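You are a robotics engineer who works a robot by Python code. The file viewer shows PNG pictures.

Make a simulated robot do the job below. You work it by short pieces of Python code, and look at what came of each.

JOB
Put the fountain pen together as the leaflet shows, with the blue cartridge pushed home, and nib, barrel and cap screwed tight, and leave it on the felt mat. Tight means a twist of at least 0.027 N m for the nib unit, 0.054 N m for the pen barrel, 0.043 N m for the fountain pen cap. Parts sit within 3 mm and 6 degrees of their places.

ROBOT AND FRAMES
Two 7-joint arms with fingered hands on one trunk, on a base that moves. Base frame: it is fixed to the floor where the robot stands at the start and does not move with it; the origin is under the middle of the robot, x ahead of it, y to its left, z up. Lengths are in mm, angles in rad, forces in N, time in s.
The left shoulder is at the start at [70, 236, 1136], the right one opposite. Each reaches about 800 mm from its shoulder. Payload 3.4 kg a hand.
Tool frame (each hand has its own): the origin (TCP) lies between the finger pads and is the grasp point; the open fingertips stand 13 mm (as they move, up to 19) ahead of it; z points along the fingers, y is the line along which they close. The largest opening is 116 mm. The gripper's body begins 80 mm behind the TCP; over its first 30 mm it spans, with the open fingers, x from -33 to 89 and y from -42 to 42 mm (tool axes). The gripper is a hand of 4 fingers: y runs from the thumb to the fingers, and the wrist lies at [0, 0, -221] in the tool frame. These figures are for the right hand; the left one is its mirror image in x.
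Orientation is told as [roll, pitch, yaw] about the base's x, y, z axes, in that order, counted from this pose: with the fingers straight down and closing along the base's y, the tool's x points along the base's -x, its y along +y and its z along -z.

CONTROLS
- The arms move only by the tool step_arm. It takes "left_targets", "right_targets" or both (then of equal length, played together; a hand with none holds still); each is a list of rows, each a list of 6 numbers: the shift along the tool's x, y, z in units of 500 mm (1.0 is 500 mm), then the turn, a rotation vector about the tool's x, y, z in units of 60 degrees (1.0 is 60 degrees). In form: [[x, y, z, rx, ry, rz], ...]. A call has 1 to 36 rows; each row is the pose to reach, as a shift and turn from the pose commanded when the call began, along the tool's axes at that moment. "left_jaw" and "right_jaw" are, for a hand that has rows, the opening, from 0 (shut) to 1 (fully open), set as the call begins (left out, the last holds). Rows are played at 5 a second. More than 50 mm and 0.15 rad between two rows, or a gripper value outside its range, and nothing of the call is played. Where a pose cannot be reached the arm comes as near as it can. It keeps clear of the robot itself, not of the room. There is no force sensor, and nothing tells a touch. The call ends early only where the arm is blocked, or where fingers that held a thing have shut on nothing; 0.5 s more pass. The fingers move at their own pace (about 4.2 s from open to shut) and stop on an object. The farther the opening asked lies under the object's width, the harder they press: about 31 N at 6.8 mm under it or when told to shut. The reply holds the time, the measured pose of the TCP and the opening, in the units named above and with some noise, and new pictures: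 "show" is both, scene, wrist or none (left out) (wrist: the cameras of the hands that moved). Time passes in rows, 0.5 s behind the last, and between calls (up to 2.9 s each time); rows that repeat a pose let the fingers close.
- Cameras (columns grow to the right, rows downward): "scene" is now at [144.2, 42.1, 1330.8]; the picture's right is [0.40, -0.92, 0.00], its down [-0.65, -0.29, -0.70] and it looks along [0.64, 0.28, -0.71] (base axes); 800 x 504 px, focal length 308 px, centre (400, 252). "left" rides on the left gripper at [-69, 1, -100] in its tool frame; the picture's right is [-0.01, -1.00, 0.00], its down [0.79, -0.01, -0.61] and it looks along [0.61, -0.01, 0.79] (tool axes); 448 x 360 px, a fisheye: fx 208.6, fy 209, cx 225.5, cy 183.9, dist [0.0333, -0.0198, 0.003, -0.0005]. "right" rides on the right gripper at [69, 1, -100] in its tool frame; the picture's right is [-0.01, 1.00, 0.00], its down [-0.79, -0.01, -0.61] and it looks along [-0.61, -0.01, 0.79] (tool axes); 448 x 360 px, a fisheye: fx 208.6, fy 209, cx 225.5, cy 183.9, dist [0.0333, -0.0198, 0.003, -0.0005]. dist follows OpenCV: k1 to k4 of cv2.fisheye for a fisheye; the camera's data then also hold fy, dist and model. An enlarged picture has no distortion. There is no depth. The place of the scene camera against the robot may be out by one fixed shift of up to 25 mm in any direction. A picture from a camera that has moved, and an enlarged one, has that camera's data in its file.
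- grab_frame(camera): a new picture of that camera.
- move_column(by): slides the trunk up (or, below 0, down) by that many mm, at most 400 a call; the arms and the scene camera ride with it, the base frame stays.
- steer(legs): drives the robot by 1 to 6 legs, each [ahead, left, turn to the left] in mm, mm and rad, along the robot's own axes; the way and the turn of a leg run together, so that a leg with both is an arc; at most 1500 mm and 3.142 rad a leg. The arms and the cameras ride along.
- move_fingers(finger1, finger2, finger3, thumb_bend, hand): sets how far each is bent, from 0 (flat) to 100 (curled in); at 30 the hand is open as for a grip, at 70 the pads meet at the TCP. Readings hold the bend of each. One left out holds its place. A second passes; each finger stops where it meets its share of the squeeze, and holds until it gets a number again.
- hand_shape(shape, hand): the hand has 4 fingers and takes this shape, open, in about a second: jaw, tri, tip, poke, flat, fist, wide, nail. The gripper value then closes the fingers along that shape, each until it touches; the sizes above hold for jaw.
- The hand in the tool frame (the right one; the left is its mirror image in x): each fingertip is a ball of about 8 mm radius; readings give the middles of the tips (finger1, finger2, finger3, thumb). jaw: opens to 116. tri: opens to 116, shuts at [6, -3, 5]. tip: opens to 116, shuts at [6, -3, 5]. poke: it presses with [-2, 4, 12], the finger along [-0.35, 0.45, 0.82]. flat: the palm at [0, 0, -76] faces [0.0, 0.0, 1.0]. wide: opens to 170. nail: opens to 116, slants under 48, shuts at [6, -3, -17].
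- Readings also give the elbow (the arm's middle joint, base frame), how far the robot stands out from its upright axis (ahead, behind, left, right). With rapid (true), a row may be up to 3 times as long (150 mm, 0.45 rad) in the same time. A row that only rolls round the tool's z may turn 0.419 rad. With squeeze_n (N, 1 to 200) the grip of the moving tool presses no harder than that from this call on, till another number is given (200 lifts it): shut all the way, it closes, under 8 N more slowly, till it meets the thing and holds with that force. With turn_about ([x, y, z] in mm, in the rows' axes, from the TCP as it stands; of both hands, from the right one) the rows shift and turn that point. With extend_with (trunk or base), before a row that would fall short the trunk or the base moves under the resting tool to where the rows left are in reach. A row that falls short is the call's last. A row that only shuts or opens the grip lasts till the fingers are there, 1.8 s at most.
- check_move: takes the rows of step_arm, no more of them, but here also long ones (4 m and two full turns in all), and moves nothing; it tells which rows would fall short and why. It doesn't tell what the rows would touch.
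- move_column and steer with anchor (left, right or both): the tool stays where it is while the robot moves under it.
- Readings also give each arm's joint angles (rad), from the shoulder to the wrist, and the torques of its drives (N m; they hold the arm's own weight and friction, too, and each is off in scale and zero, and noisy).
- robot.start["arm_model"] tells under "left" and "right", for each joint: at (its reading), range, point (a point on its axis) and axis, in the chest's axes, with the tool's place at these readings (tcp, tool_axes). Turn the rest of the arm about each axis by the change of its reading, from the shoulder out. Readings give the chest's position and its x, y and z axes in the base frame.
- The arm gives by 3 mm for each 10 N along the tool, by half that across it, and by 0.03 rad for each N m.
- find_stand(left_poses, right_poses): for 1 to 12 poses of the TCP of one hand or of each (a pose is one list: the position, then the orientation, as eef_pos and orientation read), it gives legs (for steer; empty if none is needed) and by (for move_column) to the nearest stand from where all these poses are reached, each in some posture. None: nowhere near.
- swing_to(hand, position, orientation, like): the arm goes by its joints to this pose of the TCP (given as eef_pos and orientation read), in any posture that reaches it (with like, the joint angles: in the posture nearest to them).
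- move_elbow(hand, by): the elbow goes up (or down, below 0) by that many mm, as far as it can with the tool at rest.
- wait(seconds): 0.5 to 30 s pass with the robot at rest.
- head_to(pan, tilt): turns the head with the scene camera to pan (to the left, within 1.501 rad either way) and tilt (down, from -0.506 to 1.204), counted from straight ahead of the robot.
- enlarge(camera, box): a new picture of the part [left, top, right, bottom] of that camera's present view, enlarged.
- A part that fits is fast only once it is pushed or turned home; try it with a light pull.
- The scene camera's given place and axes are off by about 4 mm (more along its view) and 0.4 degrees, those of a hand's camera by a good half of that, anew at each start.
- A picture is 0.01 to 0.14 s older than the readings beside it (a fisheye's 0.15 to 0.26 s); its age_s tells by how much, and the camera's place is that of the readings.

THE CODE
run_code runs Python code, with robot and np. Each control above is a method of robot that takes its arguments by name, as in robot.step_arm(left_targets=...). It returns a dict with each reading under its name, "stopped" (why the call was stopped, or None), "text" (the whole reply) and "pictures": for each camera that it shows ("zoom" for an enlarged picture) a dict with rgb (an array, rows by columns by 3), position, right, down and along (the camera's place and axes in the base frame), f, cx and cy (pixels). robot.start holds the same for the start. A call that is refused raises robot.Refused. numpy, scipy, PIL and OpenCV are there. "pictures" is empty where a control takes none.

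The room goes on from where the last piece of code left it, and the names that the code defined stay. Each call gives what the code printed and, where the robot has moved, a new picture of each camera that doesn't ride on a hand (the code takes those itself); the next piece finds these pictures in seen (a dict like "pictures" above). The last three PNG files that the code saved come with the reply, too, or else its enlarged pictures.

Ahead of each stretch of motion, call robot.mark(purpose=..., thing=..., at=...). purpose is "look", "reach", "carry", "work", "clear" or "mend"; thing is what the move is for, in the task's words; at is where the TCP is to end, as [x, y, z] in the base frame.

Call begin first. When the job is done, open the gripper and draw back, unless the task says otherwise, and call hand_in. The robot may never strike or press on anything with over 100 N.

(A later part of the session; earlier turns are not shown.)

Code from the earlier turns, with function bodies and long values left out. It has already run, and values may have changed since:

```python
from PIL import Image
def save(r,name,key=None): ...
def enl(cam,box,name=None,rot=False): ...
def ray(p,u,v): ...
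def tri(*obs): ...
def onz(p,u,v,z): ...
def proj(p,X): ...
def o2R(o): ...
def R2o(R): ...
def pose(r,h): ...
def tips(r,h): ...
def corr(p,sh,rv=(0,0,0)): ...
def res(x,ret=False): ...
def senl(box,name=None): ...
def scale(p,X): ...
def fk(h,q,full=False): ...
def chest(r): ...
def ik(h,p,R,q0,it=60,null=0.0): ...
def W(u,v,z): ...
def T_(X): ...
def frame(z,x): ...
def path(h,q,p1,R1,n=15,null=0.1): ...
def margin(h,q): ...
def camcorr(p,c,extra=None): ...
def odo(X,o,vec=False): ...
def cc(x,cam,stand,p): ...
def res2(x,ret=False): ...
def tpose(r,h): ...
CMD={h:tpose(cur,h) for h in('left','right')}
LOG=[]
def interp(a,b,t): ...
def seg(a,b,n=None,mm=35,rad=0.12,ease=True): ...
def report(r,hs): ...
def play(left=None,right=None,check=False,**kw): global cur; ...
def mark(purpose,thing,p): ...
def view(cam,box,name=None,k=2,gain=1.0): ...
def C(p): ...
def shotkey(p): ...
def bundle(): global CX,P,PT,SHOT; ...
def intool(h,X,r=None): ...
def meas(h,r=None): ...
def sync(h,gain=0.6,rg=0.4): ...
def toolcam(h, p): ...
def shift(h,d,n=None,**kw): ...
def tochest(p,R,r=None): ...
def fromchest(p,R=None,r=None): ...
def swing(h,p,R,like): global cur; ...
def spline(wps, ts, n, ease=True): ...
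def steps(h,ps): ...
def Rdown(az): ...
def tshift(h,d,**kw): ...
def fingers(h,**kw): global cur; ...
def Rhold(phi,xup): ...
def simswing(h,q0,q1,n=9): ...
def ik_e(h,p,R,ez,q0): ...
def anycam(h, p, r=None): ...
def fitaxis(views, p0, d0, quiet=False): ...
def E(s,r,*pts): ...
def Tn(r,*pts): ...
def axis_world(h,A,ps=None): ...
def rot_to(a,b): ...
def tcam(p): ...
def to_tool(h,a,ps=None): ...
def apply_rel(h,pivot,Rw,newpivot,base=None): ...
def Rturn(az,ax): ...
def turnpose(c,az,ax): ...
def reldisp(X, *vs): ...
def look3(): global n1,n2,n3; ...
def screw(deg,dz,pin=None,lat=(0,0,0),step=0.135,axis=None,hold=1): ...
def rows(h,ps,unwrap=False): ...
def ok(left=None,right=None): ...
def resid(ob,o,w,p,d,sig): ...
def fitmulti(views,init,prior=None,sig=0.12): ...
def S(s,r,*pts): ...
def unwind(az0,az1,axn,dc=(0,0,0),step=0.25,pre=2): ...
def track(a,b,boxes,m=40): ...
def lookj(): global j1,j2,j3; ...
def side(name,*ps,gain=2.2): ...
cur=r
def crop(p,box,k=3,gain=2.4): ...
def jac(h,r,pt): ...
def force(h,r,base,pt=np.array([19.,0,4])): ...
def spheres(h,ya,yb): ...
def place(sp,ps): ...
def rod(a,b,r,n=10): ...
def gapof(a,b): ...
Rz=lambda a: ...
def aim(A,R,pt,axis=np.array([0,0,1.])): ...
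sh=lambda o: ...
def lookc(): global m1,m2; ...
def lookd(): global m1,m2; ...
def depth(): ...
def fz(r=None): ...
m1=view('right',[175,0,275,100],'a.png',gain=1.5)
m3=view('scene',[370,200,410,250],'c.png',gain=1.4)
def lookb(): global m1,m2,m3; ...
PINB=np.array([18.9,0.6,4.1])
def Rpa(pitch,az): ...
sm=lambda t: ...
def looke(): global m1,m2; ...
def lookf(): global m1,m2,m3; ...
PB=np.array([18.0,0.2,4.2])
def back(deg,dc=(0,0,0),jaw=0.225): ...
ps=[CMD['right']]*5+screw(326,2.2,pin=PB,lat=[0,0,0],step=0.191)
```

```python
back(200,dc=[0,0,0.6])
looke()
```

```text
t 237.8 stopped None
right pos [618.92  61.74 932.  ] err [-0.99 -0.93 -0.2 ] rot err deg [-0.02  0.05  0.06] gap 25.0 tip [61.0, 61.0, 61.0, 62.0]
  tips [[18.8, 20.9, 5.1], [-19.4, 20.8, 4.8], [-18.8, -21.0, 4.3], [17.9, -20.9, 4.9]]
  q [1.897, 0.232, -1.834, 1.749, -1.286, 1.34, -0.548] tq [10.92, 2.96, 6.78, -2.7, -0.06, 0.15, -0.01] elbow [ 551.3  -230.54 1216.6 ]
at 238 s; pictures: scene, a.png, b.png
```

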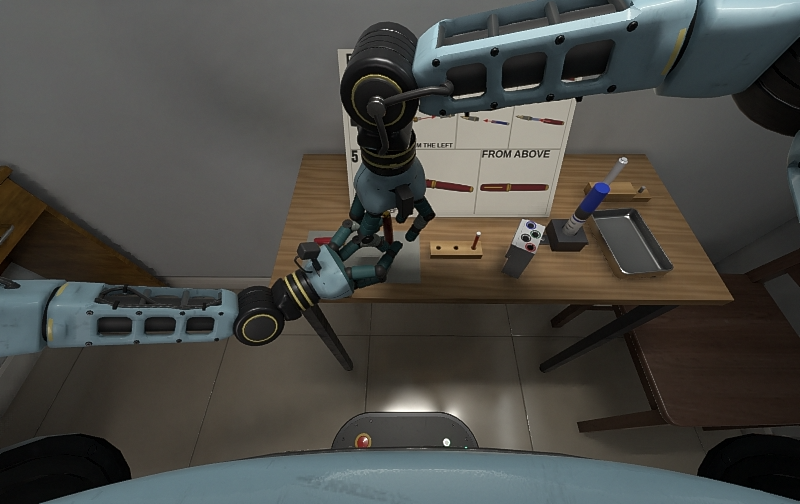

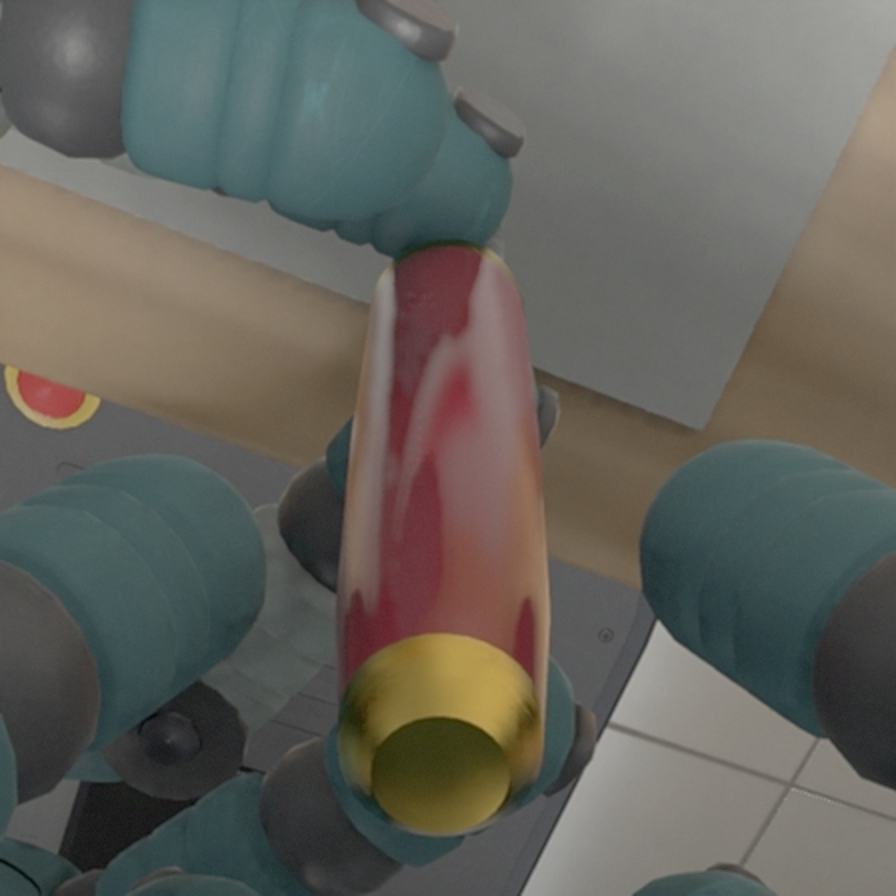

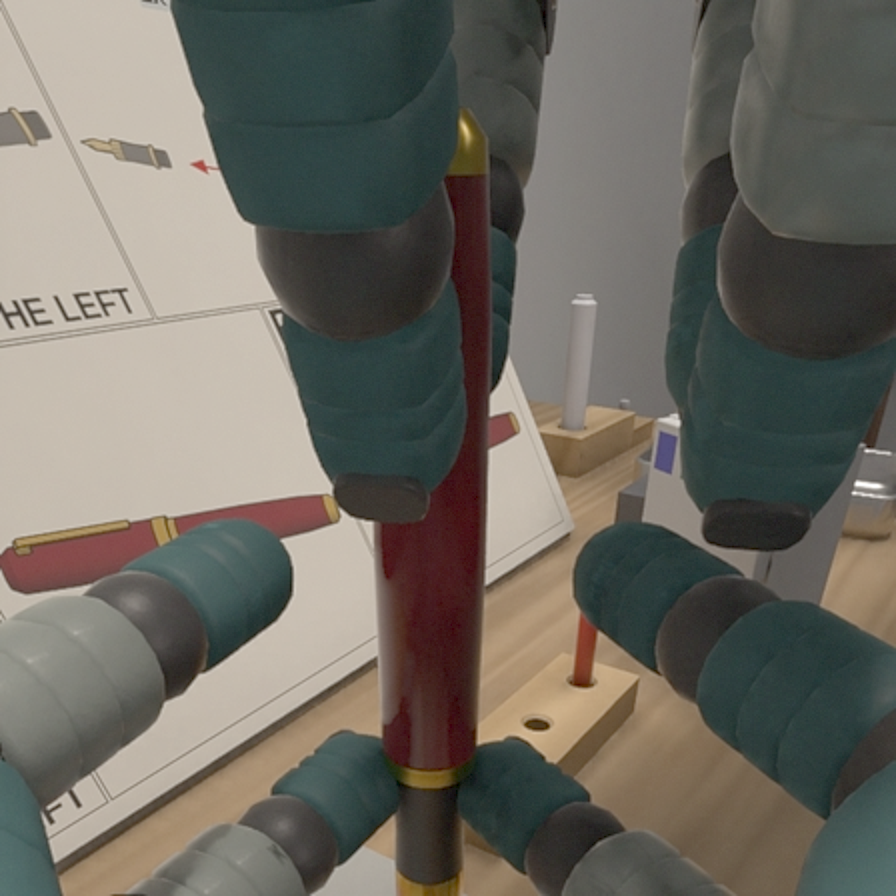

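```python
ps=tshift('right',[-1.2,-0.5,0],n=1)
sv=CMD['right'];CMD['right']=ps[-1];ps2=screw(100,0.9,pin=PB,step=0.14);CMD['right']=sv
ps=ps*7+ps2
mark('work','pen barrel',ps[-1][0])
refS=m3
play(left=[CMD['left']],right=ps,right_jaw=0,squeeze_n=200)
lookf()
```

```text
t 242.6 stopped None
left pos [632.58  72.81 883.7 ] err [ 0.18  0.46 -0.02] rot err deg [0.08 0.02 0.18] gap 39.2 fingers [57.0, 66.0, 68.0, 57.0]
  tips [[-18.6, 27.5, 3.6], [18.6, 11.9, 6.3], [18.3, -10.6, 4.6], [-18.8, -27.1, 4.9]]
  q [1.098, 1.009, -2.021, 2.079, 1.41, 0.691, 1.089] tq [9.64, 2.48, 5.77, 2.93, -0.19, 0.61, -0.03] elbow [ 434.27  494.63 1049.1 ]
right pos [630.28  85.32 931.7 ] err [-0.69 -1.97  0.4 ] rot err deg [ 0.04 -0.17  0.18] gap 5.0 tip [67.0, 72.0, 72.0, 67.0]
  tips [[18.7, 12.9, 5.6], [-19.7, 5.4, 3.9], [-19.1, -4.8, 4.6], [17.8, -11.2, 4.2]]
  q [2.026, 0.091, -1.977, 1.632, -1.115, 1.215, 1.121] tq [11.45, 2.86, 5.8, -3.4, -0.07, 0.13, 0.05] elbow [ 542.64 -193.02 1248.  ]
press -0.6 [[18.6, 11.9, 6.3], [18.3, -10.6, 4.6]]
at 243 s; pictures: scene, a.png, b.png, c.png
```

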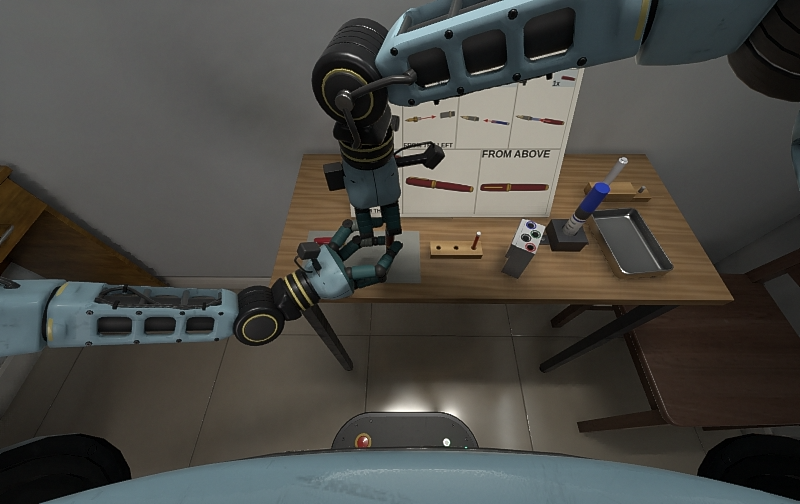

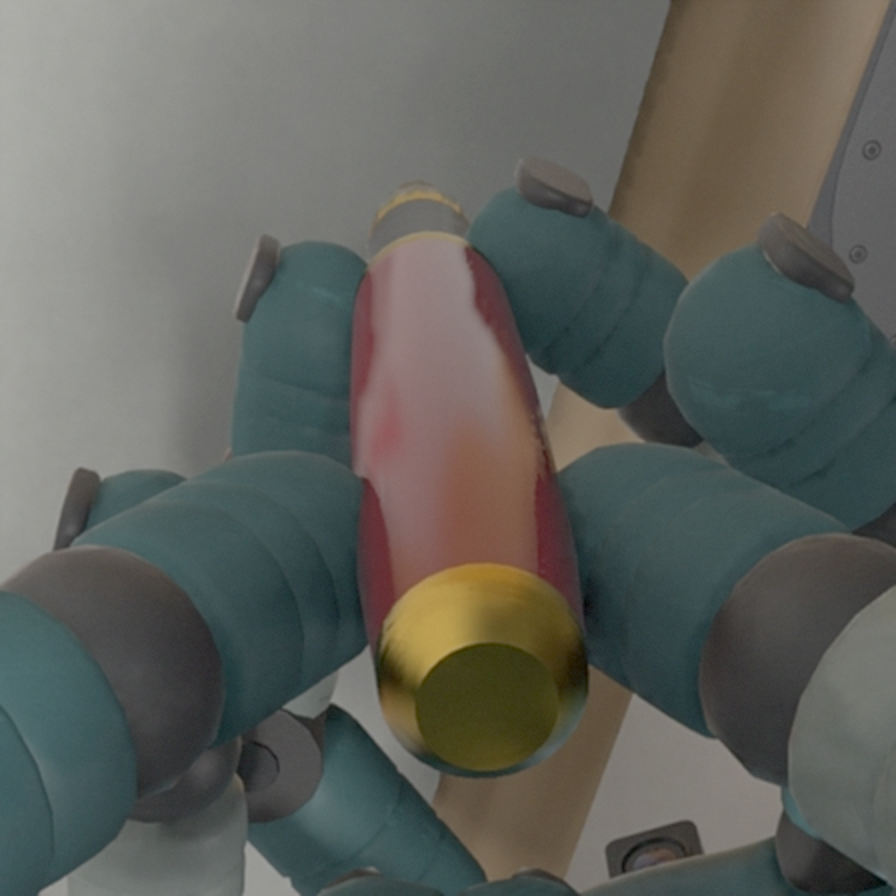

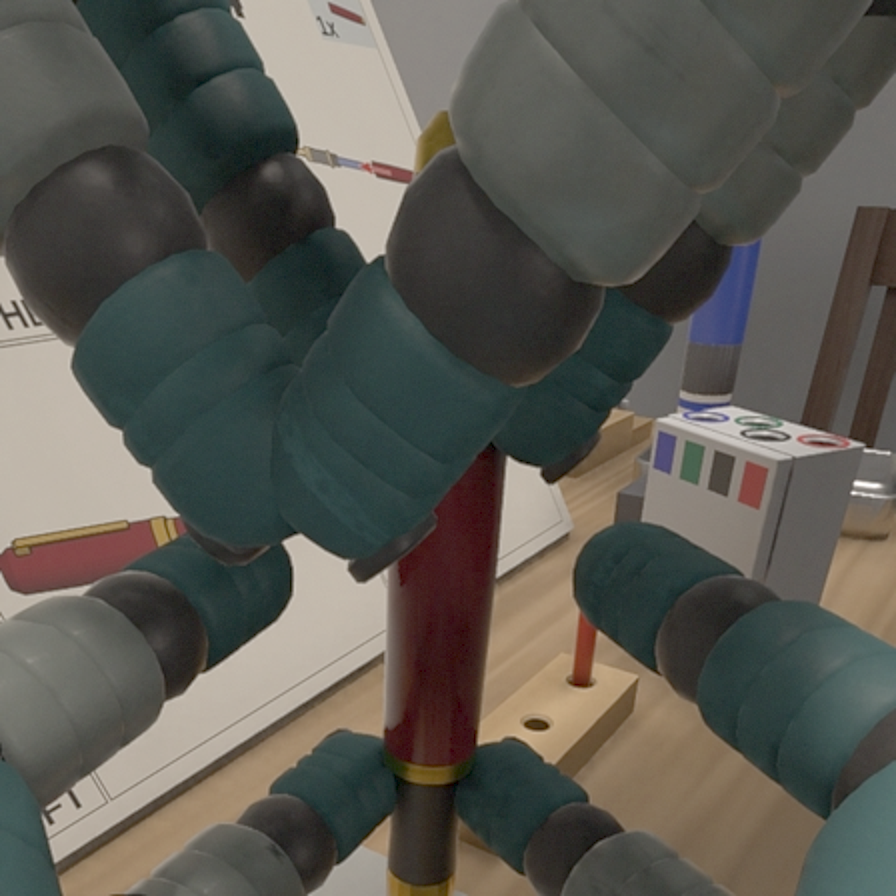

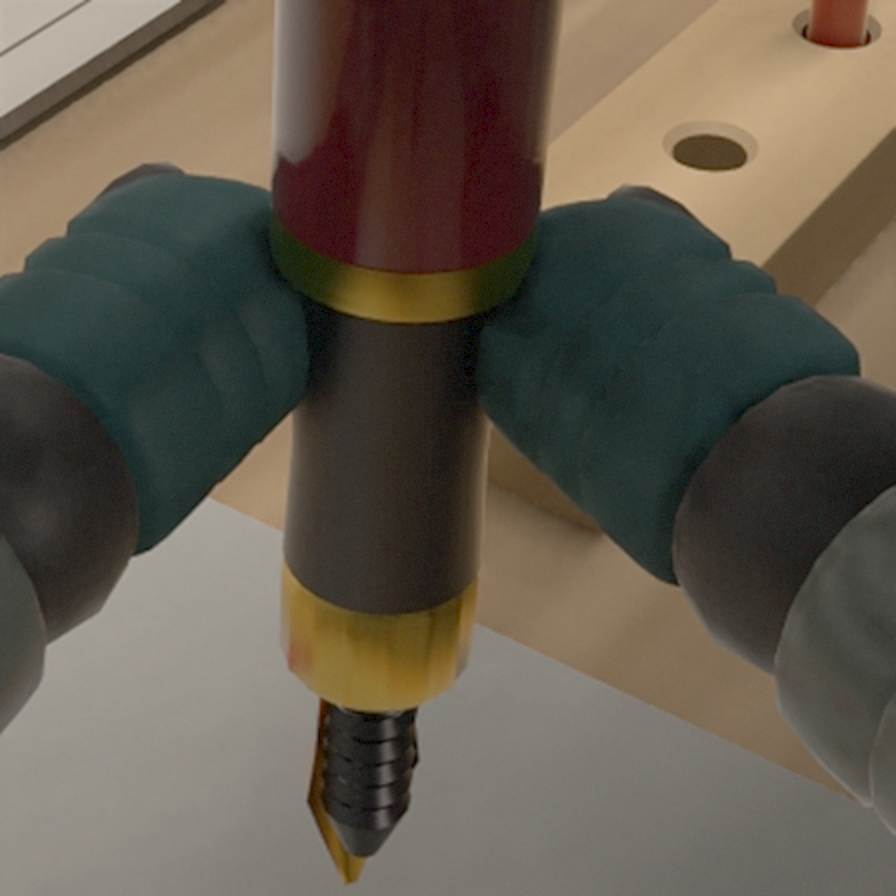

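```python
def fitL(o,cam=None):
    A=fitmulti([(toolcam('left',cam or m3),0.3,{'sec':o})],{'sec':([35,0,5],[-1,0,0])})['sec'];s=(18.5-A[0][0])/A[1][0];print('left pinch s',round(s,1),A[0]+s*A[1]);return A
A_=fitL(E(25,7.5,(406,285))+E(22,7.5,(406,333),(330,318),(480,317))+E(0,6,(400,614),(330,595),(470,595))+E(-8,6,(398,707),(335,692),(460,692))+Tn(7.5,(264,10),(550,10),(272,200),(542,200))+Tn(5.9,(303,500),(499,500)),refS)
A_=fitL(E(25,7.5,(406,273))+E(22,7.5,(404,323),(330,306),(480,310))+E(0,6,(378,615),(310,592),(450,597))+E(-8,6,(374,712),(312,696),(437,699))+Tn(7.5,(275,10),(559,10),(272,200),(542,200))+Tn(5.9,(287,500),(485,500)))
def fitR(top,base):
    ct=toolcam('right',m1);a=onz(ct,*top,-20);b=onz(ct,*base,60);print('top',a,'base',b,'pinch',a+(b-a)*24/80);return a,b
fitR((487,705),(431,312))
m4=view('left',[208,212,244,248],'a.png',gain=2.0)
```

```text
cost 2.7 n 24 shifts [-0. -0.  0.] worst [12  7  5] [1.25 1.07 0.92]
sec [35.4   0.37  4.66] [-0.999, -0.007, 0.052] sd ang [0.19 0.52]
left pinch s 16.9 [18.5   0.26  5.55]
cost 2.5 n 24 shifts [-0. -0.  0.] worst [12  1  4] [1.08 0.91 0.81]
sec [35.07  1.43  4.15] [-0.995, -0.052, 0.089] sd ang [0.2  0.56]
left pinch s 16.7 [18.5   0.57  5.63]
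top [ 21.5    2.69 -20.  ] base [18.53 -0.42 60.  ] pinch [20.61  1.76  4.  ]
at 243 s; pictures: a.png
```

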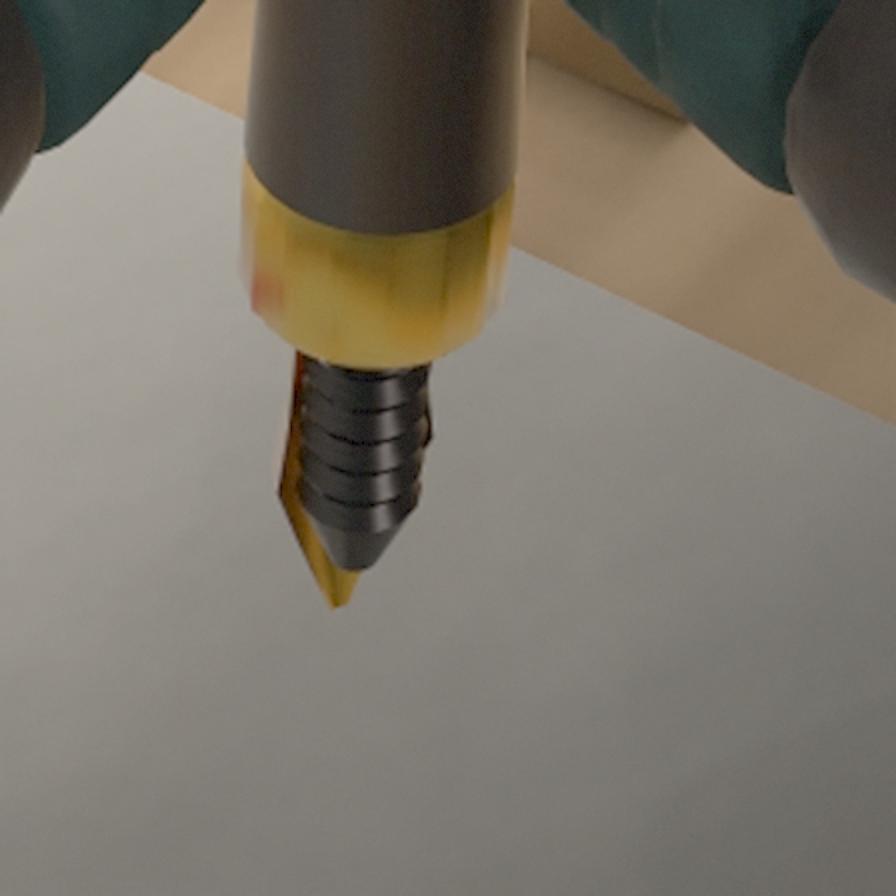

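```python
PBt=np.array([19.3,0.4,4.2])
ps=screw(35,0.3,pin=PBt,lat=CMD['right'][1]@[-2.0,-2.2,0],step=0.1)
r1,r3,r4=m1,m3,m4
play(right=ps)
def lookg():
    global m1,m3,m4
    m1=view('right',[175,80,280,185],'a.png',gain=1.7)
    m3=view('left',[190,165,265,240],'b.png',gain=1.8)
    m4=view('left',[208,212,244,248],'c.png',gain=2.0)
    print('press',fz()[0],cur['left_fingertips'][1:3],cur['left_joint torques'])
lookg()
```

```text
t 244.8 stopped None
right pos [643.11  89.5  930.6 ] err [-1.08  0.69 -0.4 ] rot err deg [ 0.01 -0.13  0.  ] gap 5.4 tip [67.0, 72.0, 72.0, 67.0]
  tips [[19.8, 11.7, 3.4], [-18.5, 5.3, 3.0], [-19.1, -4.8, 4.6], [17.8, -11.2, 4.2]]
  q [2.063, 0.045, -2.04, 1.566, -1.037, 1.182, 1.662] tq [10.54, 3.01, 5.39, -3.94, -0.04, 0.07, 0.04] elbow [ 538.11 -180.83 1253.1 ]
press 0.3 [[19.4, 13.0, 7.1], [18.7, -8.9, 2.4]] [9.76, 1.93, 6.26, 3.05, -0.28, 0.78, -0.03]
at 245 s; pictures: scene, a.png, b.png, c.png
```

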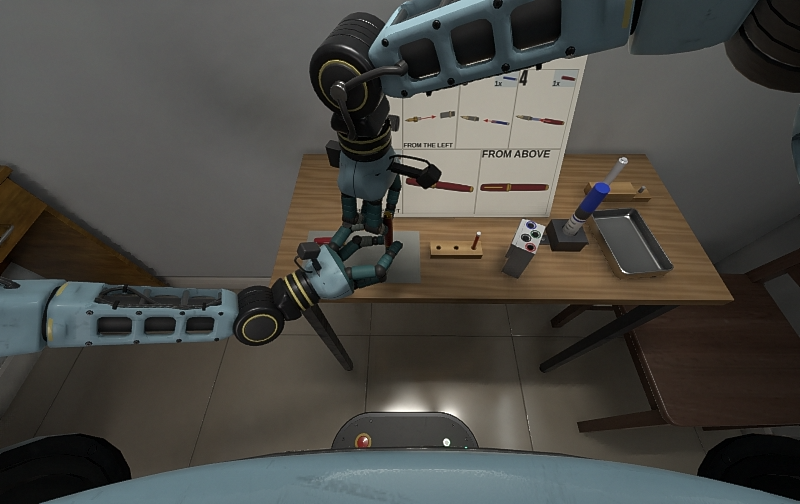

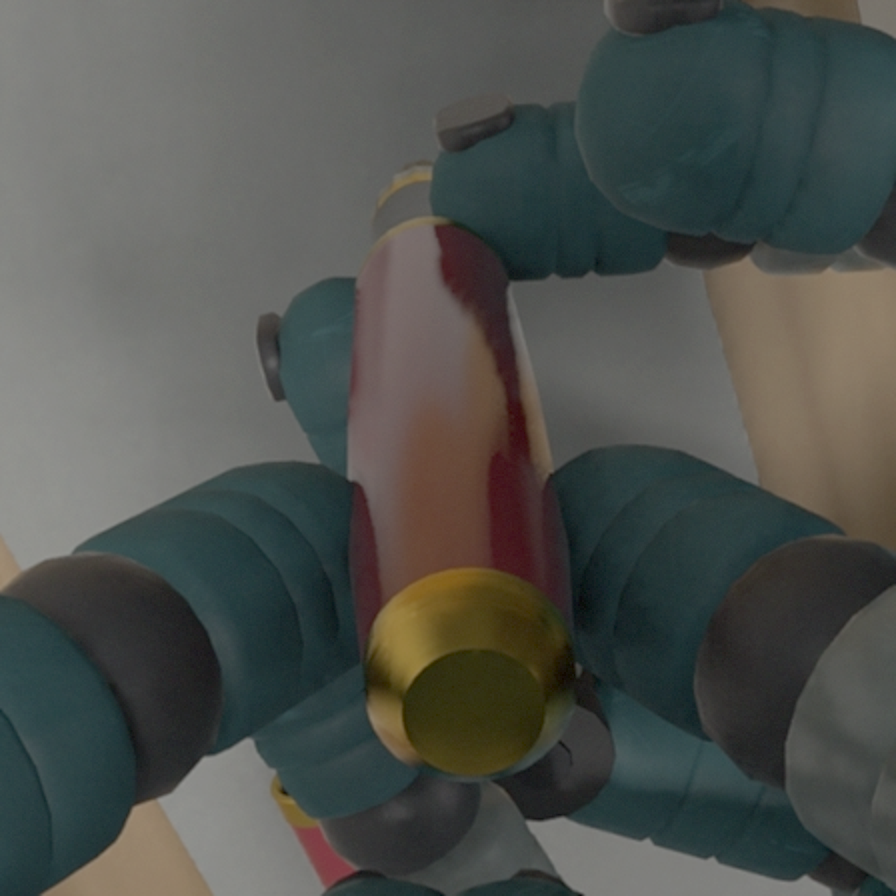

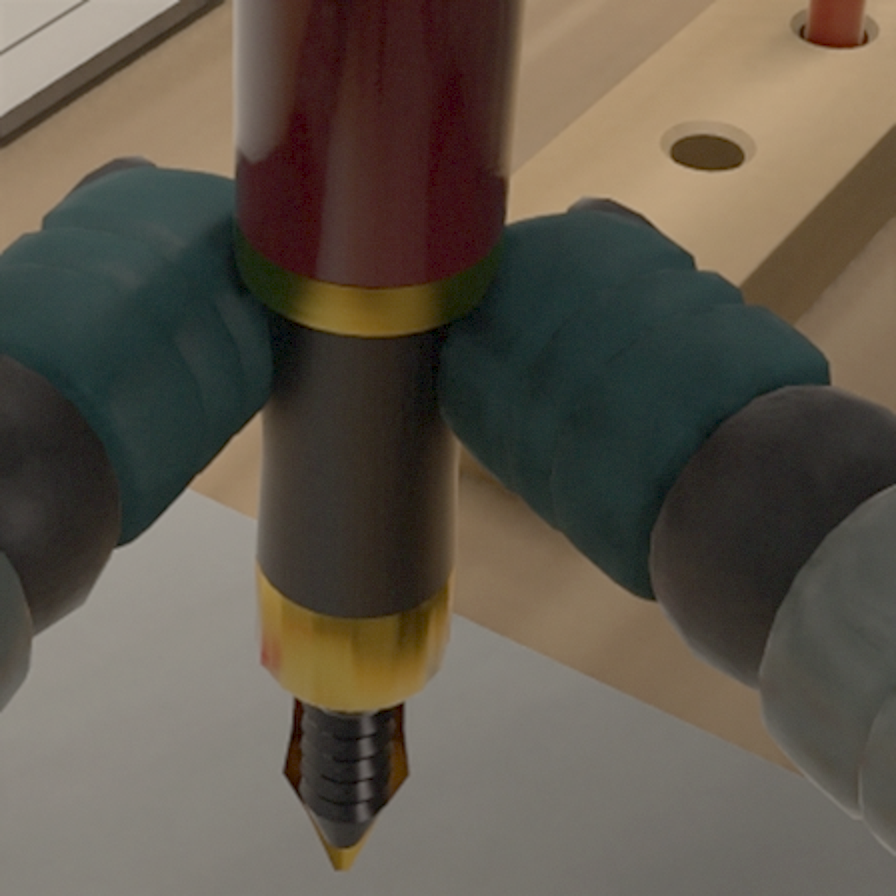

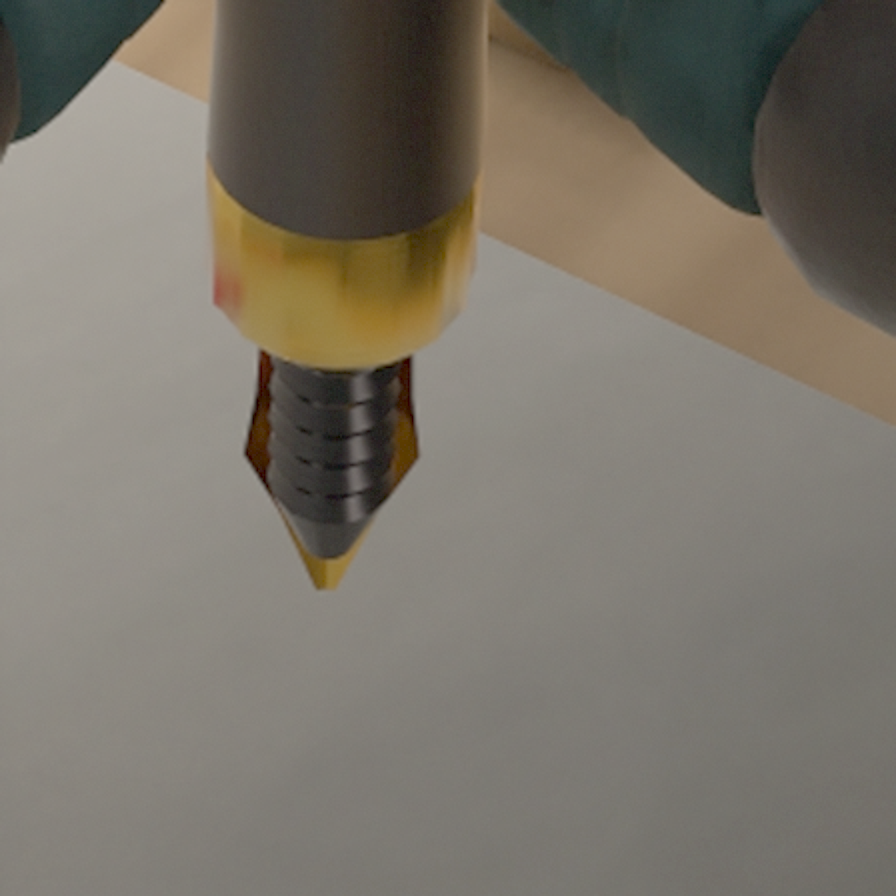

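```python
TW=[(0,cur,m3,m4)]
def tw(deg,n=1,dz=0.0):
    global m3,m4
    for i in range(n):
        ps=screw(deg,dz,pin=PBt,step=0.11)
        r=play(right=ps)
        m3=view('left',[190,165,265,240]);m4=view('left',[208,212,244,248])
        TW.append((TW[-1][0]+deg,r,m3,m4));print('  LEFT',r['left_fingertips'][1:3],r['left_joint torques'])
tw(12,2)
Image.fromarray(np.hstack([crop(t[2],[0,100,896,896],k=.6,gain=1.8) for t in TW[-3:]])).save('b.png')
Image.fromarray(np.hstack([crop(t[3],[100,150,560,650],k=1,gain=2) for t in TW[-3:]])).save('c.png')
m1=view('right',[175,80,280,185],'a.png',gain=1.7)
```

```text
t 246.0 stopped None
right pos [649.02  86.63 931.2 ] err [ 1.27 -0.28  0.2 ] rot err deg [-0.08 -0.02  0.2 ] gap 1.4 tip [71.0, 71.0, 71.0, 75.0]
  tips [[18.3, 5.7, 3.5], [-18.8, 6.6, 4.2], [-19.5, -5.8, 4.8], [19.4, -6.5, 2.5]]
  q [2.079, 0.037, -2.063, 1.548, -1.007, 1.175, 1.84] tq [11.2, 3.18, 5.39, -3.73, -0.05, 0.16, 0.02] elbow [ 539.45 -178.97 1259.  ]
  LEFT [[18.9, 13.8, 6.2], [18.7, -9.4, 3.7]] [9.31, 2.01, 6.14, 3.28, -0.31, 0.73, -0.07]
t 246.5 stopped stopped in row 1 (right hand): the held thing left the tool; the commanded pose is now the measured one
right pos [649.09  86.93 929.4 ] err [-1.74  2.62 -1.6 ] rot err deg [-0.1   0.23 10.71] gap 0.3 tip [71.0, 71.0, 71.0, 72.0]
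  tips [[19.0, 5.2, 3.3], [-18.3, 4.9, 4.5], [-18.5, -5.3, 4.4], [18.0, -5.7, 2.9]]
  q [2.08, 0.037, -2.066, 1.548, -1.002, 1.173, 1.864] tq [11.87, 3.26, 5.58, -3.96, -0.07, 0.23, 0.06] elbow [ 539.45 -178.97 1259.  ]
clock: 246.5
left_eef_pos: [601.1, 209.9, 883.2]
left_orientation: [-3.099, -1.519, 2.332]
left_finger_gap: 39.2
left_shape: fingers
left_bend: [57.0, 66.0, 69.0, 57.0]
left_fingertips: [[-18.6, 27.5, 3.6], [18.9, 13.8, 6.2], [18.7, -9.4, 3.7], [-18.8, -27.1, 4.9]]
left_joint angles: [1.098, 1.007, -2.021, 2.077, 1.408, 0.691, 1.093]
left_joint torques: [9.89, 2.16, 6.07, 3.12, -0.32, 0.71, -0.04]
left_elbow: [314.9, 578.0, 1049.1]
right_eef_pos: [614.1, 227.5, 929.4]
right_orientation: [0.002, 0.004, 1.194]
right_finger_gap: 0.3
right_shape: tip
right_bend: [71.0, 71.0, 71.0, 72.0]
right_fingertips: [[19.0, 5.2, 3.3], [-18.3, 4.9, 4.5], [-18.5, -5.3, 4.4], [18.0, -5.7, 2.9]]
right_joint angles: [2.08, 0.037, -2.066, 1.548, -1.002, 1.173, 1.864]
right_joint torques: [11.87, 3.26, 5.58, -3.96, -0.07, 0.23, 0.06]
right_elbow: [565.6, -56.0, 1259.0]
right joints allow a turn about the tool's z of: [1.396, -4.887]
trunk travel left (down, up): [-642.0, 298.0]
robot x, y, heading: [206.1, 87.6, 0.229]
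stands out: [482.0, 263.0, 526.0, 300.0]
chest position: [209.1, 89.6, 1135.2]
chest axes: [[0.9749, 0.2224, -0.0026], [-0.2224, 0.9749, -0.001], [0.0023, 0.0016, 1.0]]
head pan, tilt: [0.0, 1.0]
stopped in row 1 (right hand): the held thing left the tool; the commanded pose is now the measured one
  LEFT [[18.9, 13.8, 6.2], [18.7, -9.4, 3.7]] [9.89, 2.16, 6.07, 3.12, -0.32, 0.71, -0.04]
at 247 s; pictures: scene, b.png, c.png, a.png
```

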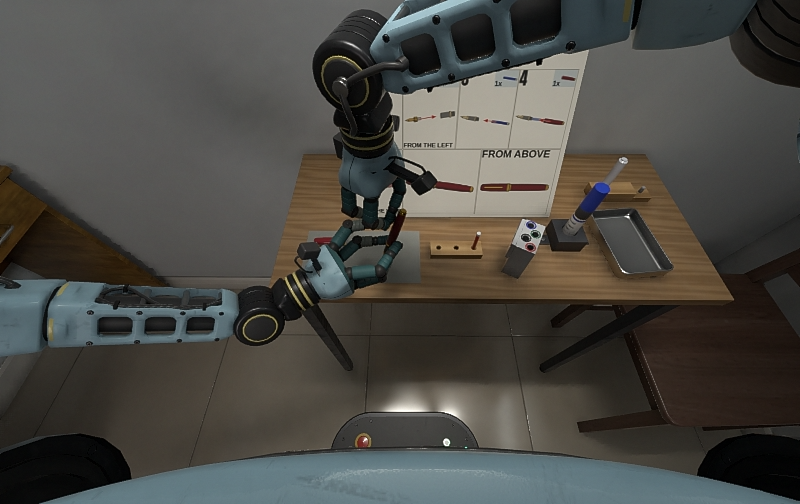

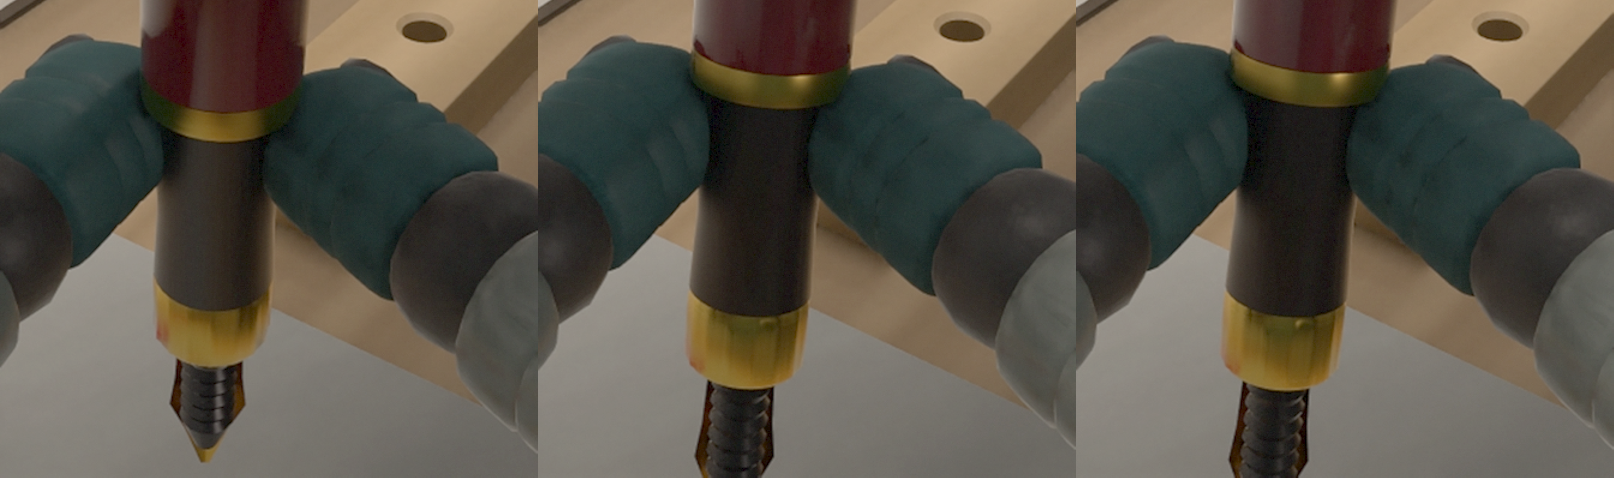

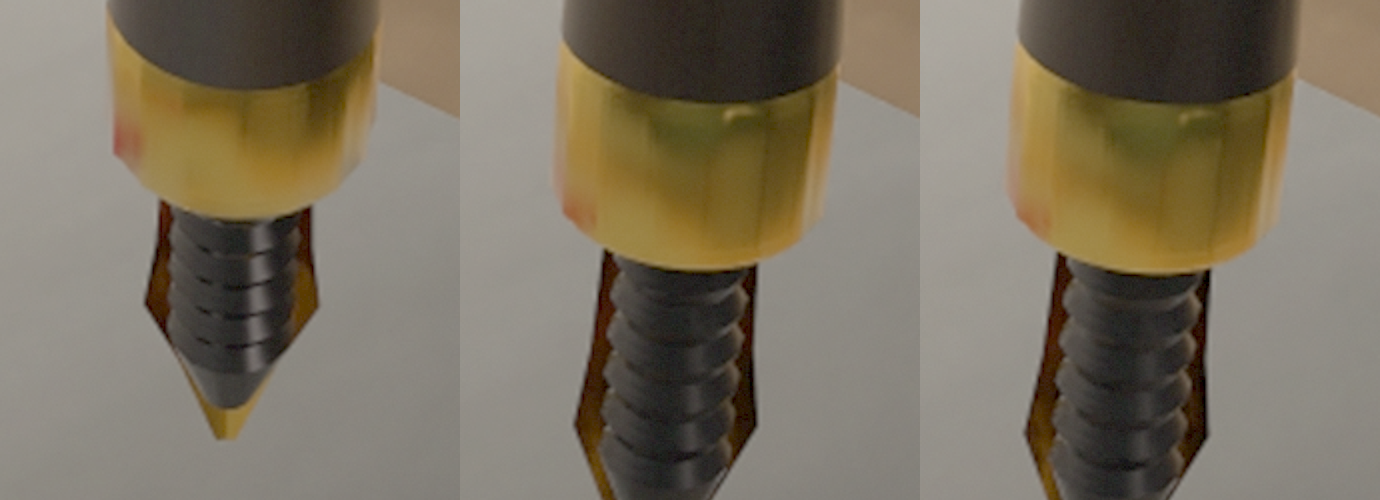

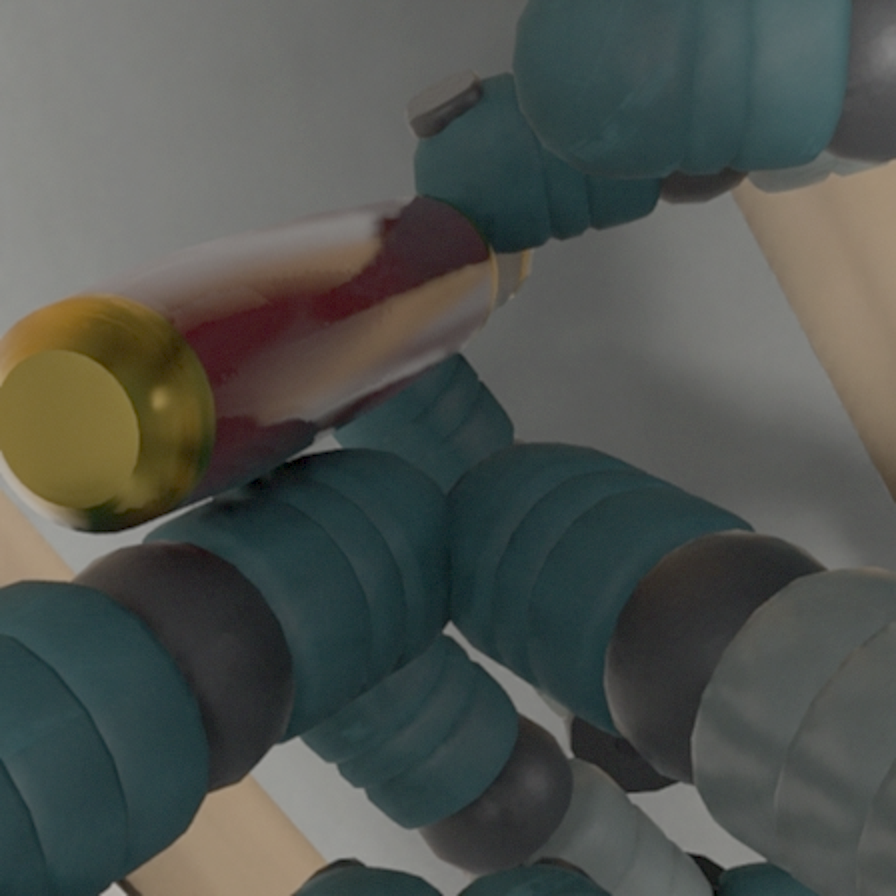

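```python
for r in LOG[56:64]: print(r['clock'],r['left_fingertips'][1:3])
m1=view('right',[140,60,290,190],'a.png',gain=1.7)
m2=view('left',[125,55,325,275],'b.png',gain=1.8)
m3=view('scene',[360,190,430,260],'c.png',gain=1.5)
```

```text
136.7 [[18.9, 19.3, 4.7], [19.5, -19.0, 4.9]]
138.1 [[18.9, 13.1, 5.2], [18.6, -11.0, 4.9]]
140.2 [[18.7, 12.3, 3.9], [19.3, -12.1, 5.4]]
141.0 [[19.0, 10.0, 5.2], [18.7, -12.0, 5.7]]
142.6 [[19.0, 10.9, 5.2], [18.7, -12.0, 5.7]]
144.0 [[19.0, 10.9, 5.2], [18.7, -12.0, 5.7]]
145.0 [[19.0, 10.9, 5.2], [18.7, -12.0, 5.7]]
150.1 [[18.5, 11.3, 6.3], [18.7, -12.0, 5.7]]
at 247 s; pictures: a.png, b.png, c.png
```

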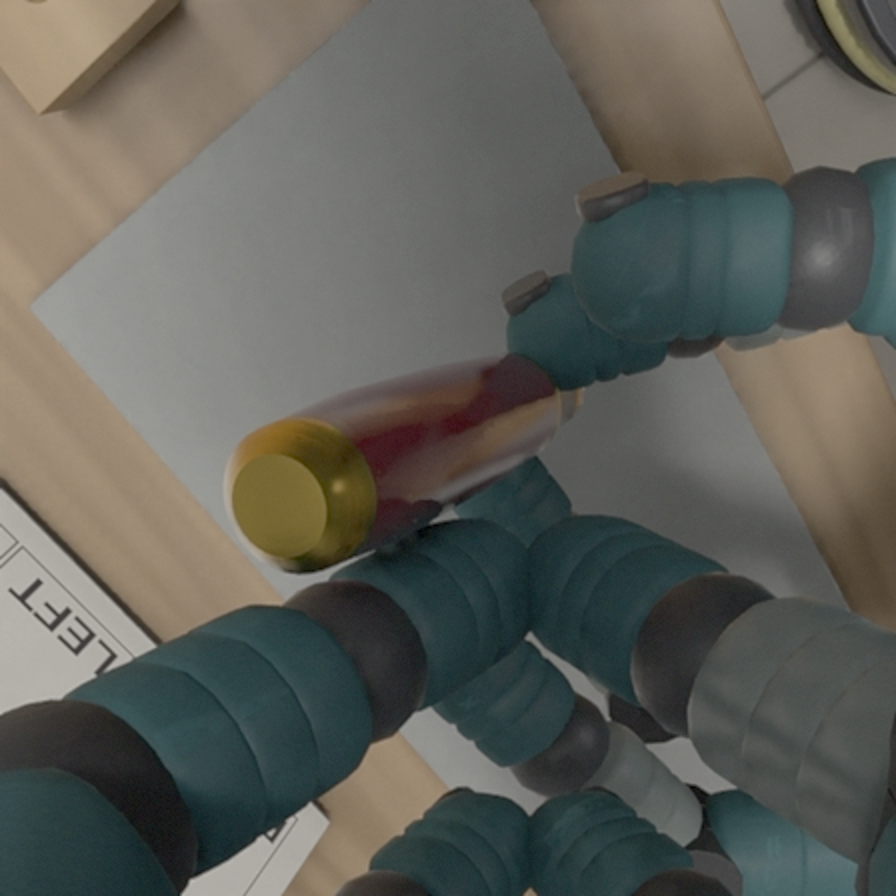

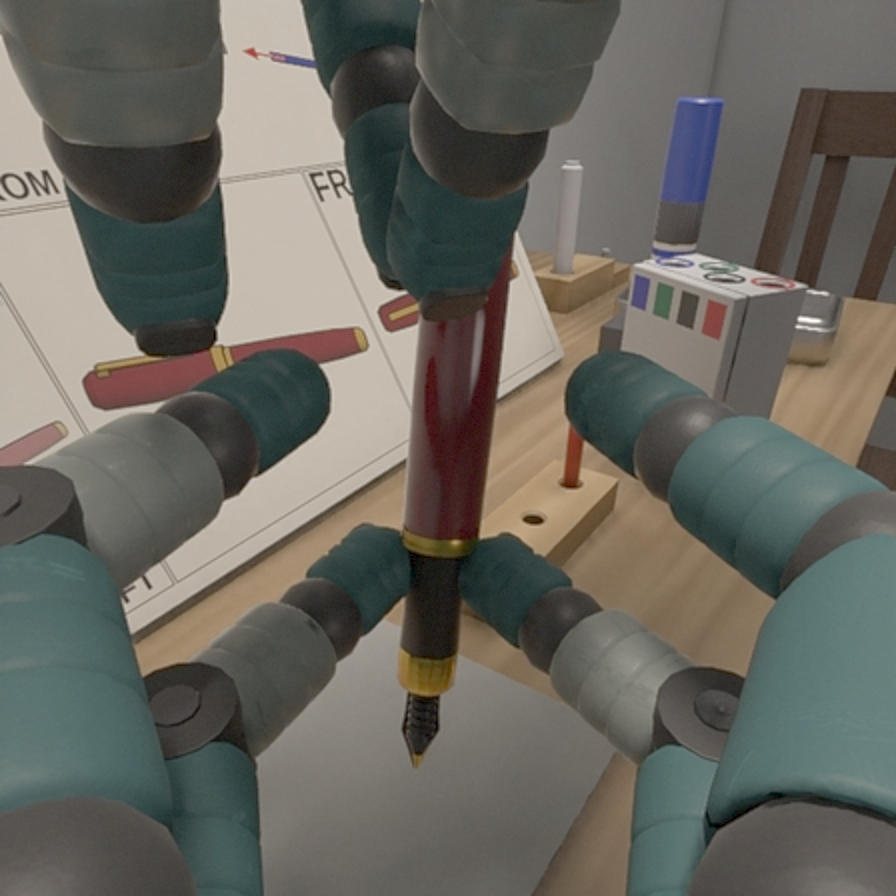

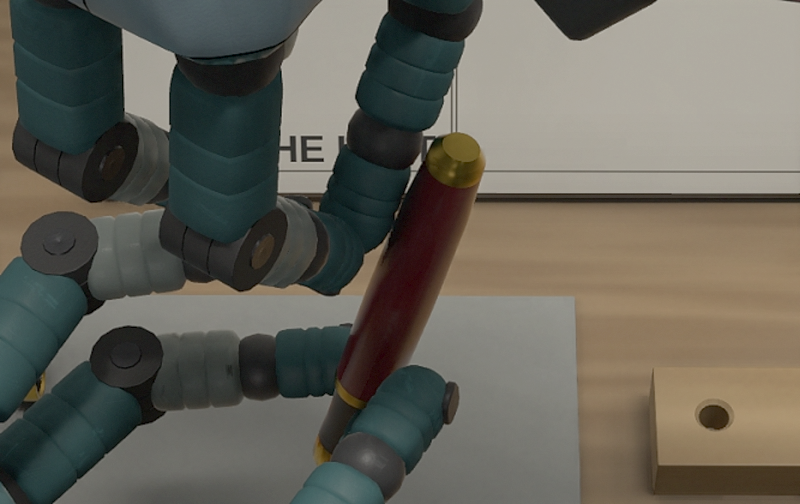

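```python
oR={'pen':[('c',80,279,505)]+Tn(7.5,(470,362),(520,465),(420,373))+E(0,7.5,(559,408))}
oL={'pen':E(0,7.5,(440,541))+E(-3,7.5,(439,557))+E(-25,6,(429,661))+E(-33,6,(426,696))+Tn(7.5,(404,520),(480,520),(412,400),(494,400))+Tn(5.9,(402,640),(458,640))}
oS={'pen':[('c',80,460,147),('a',402,300),('a',366,370)]}
F=fitmulti([(tcam(m2),0.3,oL),(tcam(m1),2.5,oR),(tcam(m3),3,oS)],{'pen':([638,65,873],[.15,-.3,.94])})
pw=F['pen'];print('left tool',to_tool('left',pw))
ct=toolcam('right',m1);pr,Rr=tpose(cur,'right')
Ar=fitmulti([(ct,0.3,oR)],{'pen':to_tool('right',pw)},prior={'pen':(2.0,.006)})['pen']
pwR=axis_world('right',Ar);print('as the right arm sees it',pwR, 'grip',pwR[0]+70*pwR[1])
print('tilt',np.degrees(np.arccos(pw[1][2])),'az',np.degrees(np.arctan2(pw[1][1],pw[1][0])),'cmd pinch',CMD['right'][0]+CMD['right'][1]@PB,np.degrees(np.arctan2(Rr[1,0],Rr[0,0])))
```

```text
cost 17.2 n 36 shifts [-0.02  0.05 -0.03  0.35 -3.93  2.22  1.59 -2.93  0.95] worst [20  4  9] [10.45  2.35  1.93]
pen [638.76  64.71 872.49] [0.084, -0.287, 0.954] sd ang [0.15 0.24]
left tool (array([11.21,  0.87,  9.46]), array([-0.94, -0.09,  0.34]))
cost 2.0 n 15 shifts [ 0.04 -0.03 -0.03] worst [10 11 12] [1.4  1.19 1.19]
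pen [21.15 -1.71 59.37] [0.195, -0.227, -0.954] sd ang [0.24 0.16]
as the right arm sees it (array([638.36,  68.36, 870.11]), array([ 0.08, -0.29,  0.95])) grip [644.07  48.29 936.93]
tilt 17.408969784736932 az -73.6744005677747 cmd pinch [638.77  72.16 925.27] -124.2888392613797
at 247 s; pictures: none, as the robot has not moved
```

```python
a0=CMD['right'];c0=a0[0]+a0[1]@PB;cg=pwR[0]+70.5*pwR[1]+Rr@(PB-PINB)
X_,Y_=a0[1][:,0],a0[1][:,1]
wp=[(c0,a0[1]),(c0-5*X_+[0,0,3],a0[1]),(c0-4*X_-13*Y_+[0,0,11],Rdown(-122)),(cg-7*X_+[0,0,1],Rdown(-105)),(cg,Rdown(-72))]
Rp=[(c-R@PB,R) for c,R in spline(wp,[0,.18,.45,.7,1],12)];Rp+=Rp[-1:]
PEN=rod(pwR[0]+20*pwR[1],pwR[0]+75*pwR[1],6.5,16)
print([round(gapof(PEN,place(spheres('right',min(22,6+2.7*i),min(22,6+2.7*i)),b))) for i,b in enumerate([a0]+Rp)],[round(gapof(place(spheres('left',27,12),CMD['left']),place(spheres('right',22,22),b))) for b in Rp],steps('right',Rp))
if ok(right=Rp):
    mark('mend','pen barrel',Rp[-1][0])
    play(right=Rp,right_jaw=0.235,squeeze_n=12,rapid=True)
    m1=view('right',[175,80,280,185],'a.png',gain=1.7)
    m2=view('left',[140,40,315,215],'b.png',gain=1.8)
    ct=toolcam('right',m1);dt=tpose(cur,'right')[1].T@pw[1];print('ideal top',proj(ct,PINB+9.5*dt),dt)
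```

```text
[-1, 1, 3, 4, 6, 9, 11, 8, 4, 3, 3, 4, 5, 5] [6, 7, 8, 11, 13, 15, 17, 19, 19, 18, 16, 15, 15] (np.float64(5.6), 0.185)
t 249.7 stopped None
right pos [639.43  65.42 944.1 ] err [-0.15 -0.42  2.6 ] rot err deg [-0.06 -0.2   0.25] gap 27.3 tip [61.0, 60.0, 61.0, 61.0]
  tips [[19.0, 21.9, 4.2], [-17.9, 22.5, 5.2], [-18.7, -22.5, 4.5], [18.7, -20.7, 4.7]]
  q [2.025, 0.168, -1.955, 1.66, -1.136, 1.258, 1.019] tq [11.22, 2.63, 5.56, -3.65, -0.17, 0.0, 0.1] elbow [ 540.75 -215.04 1248.3 ]
ideal top [450.55 583.28] [ 0.3   0.01 -0.95]
at 250 s; pictures: scene, a.png, b.png
```

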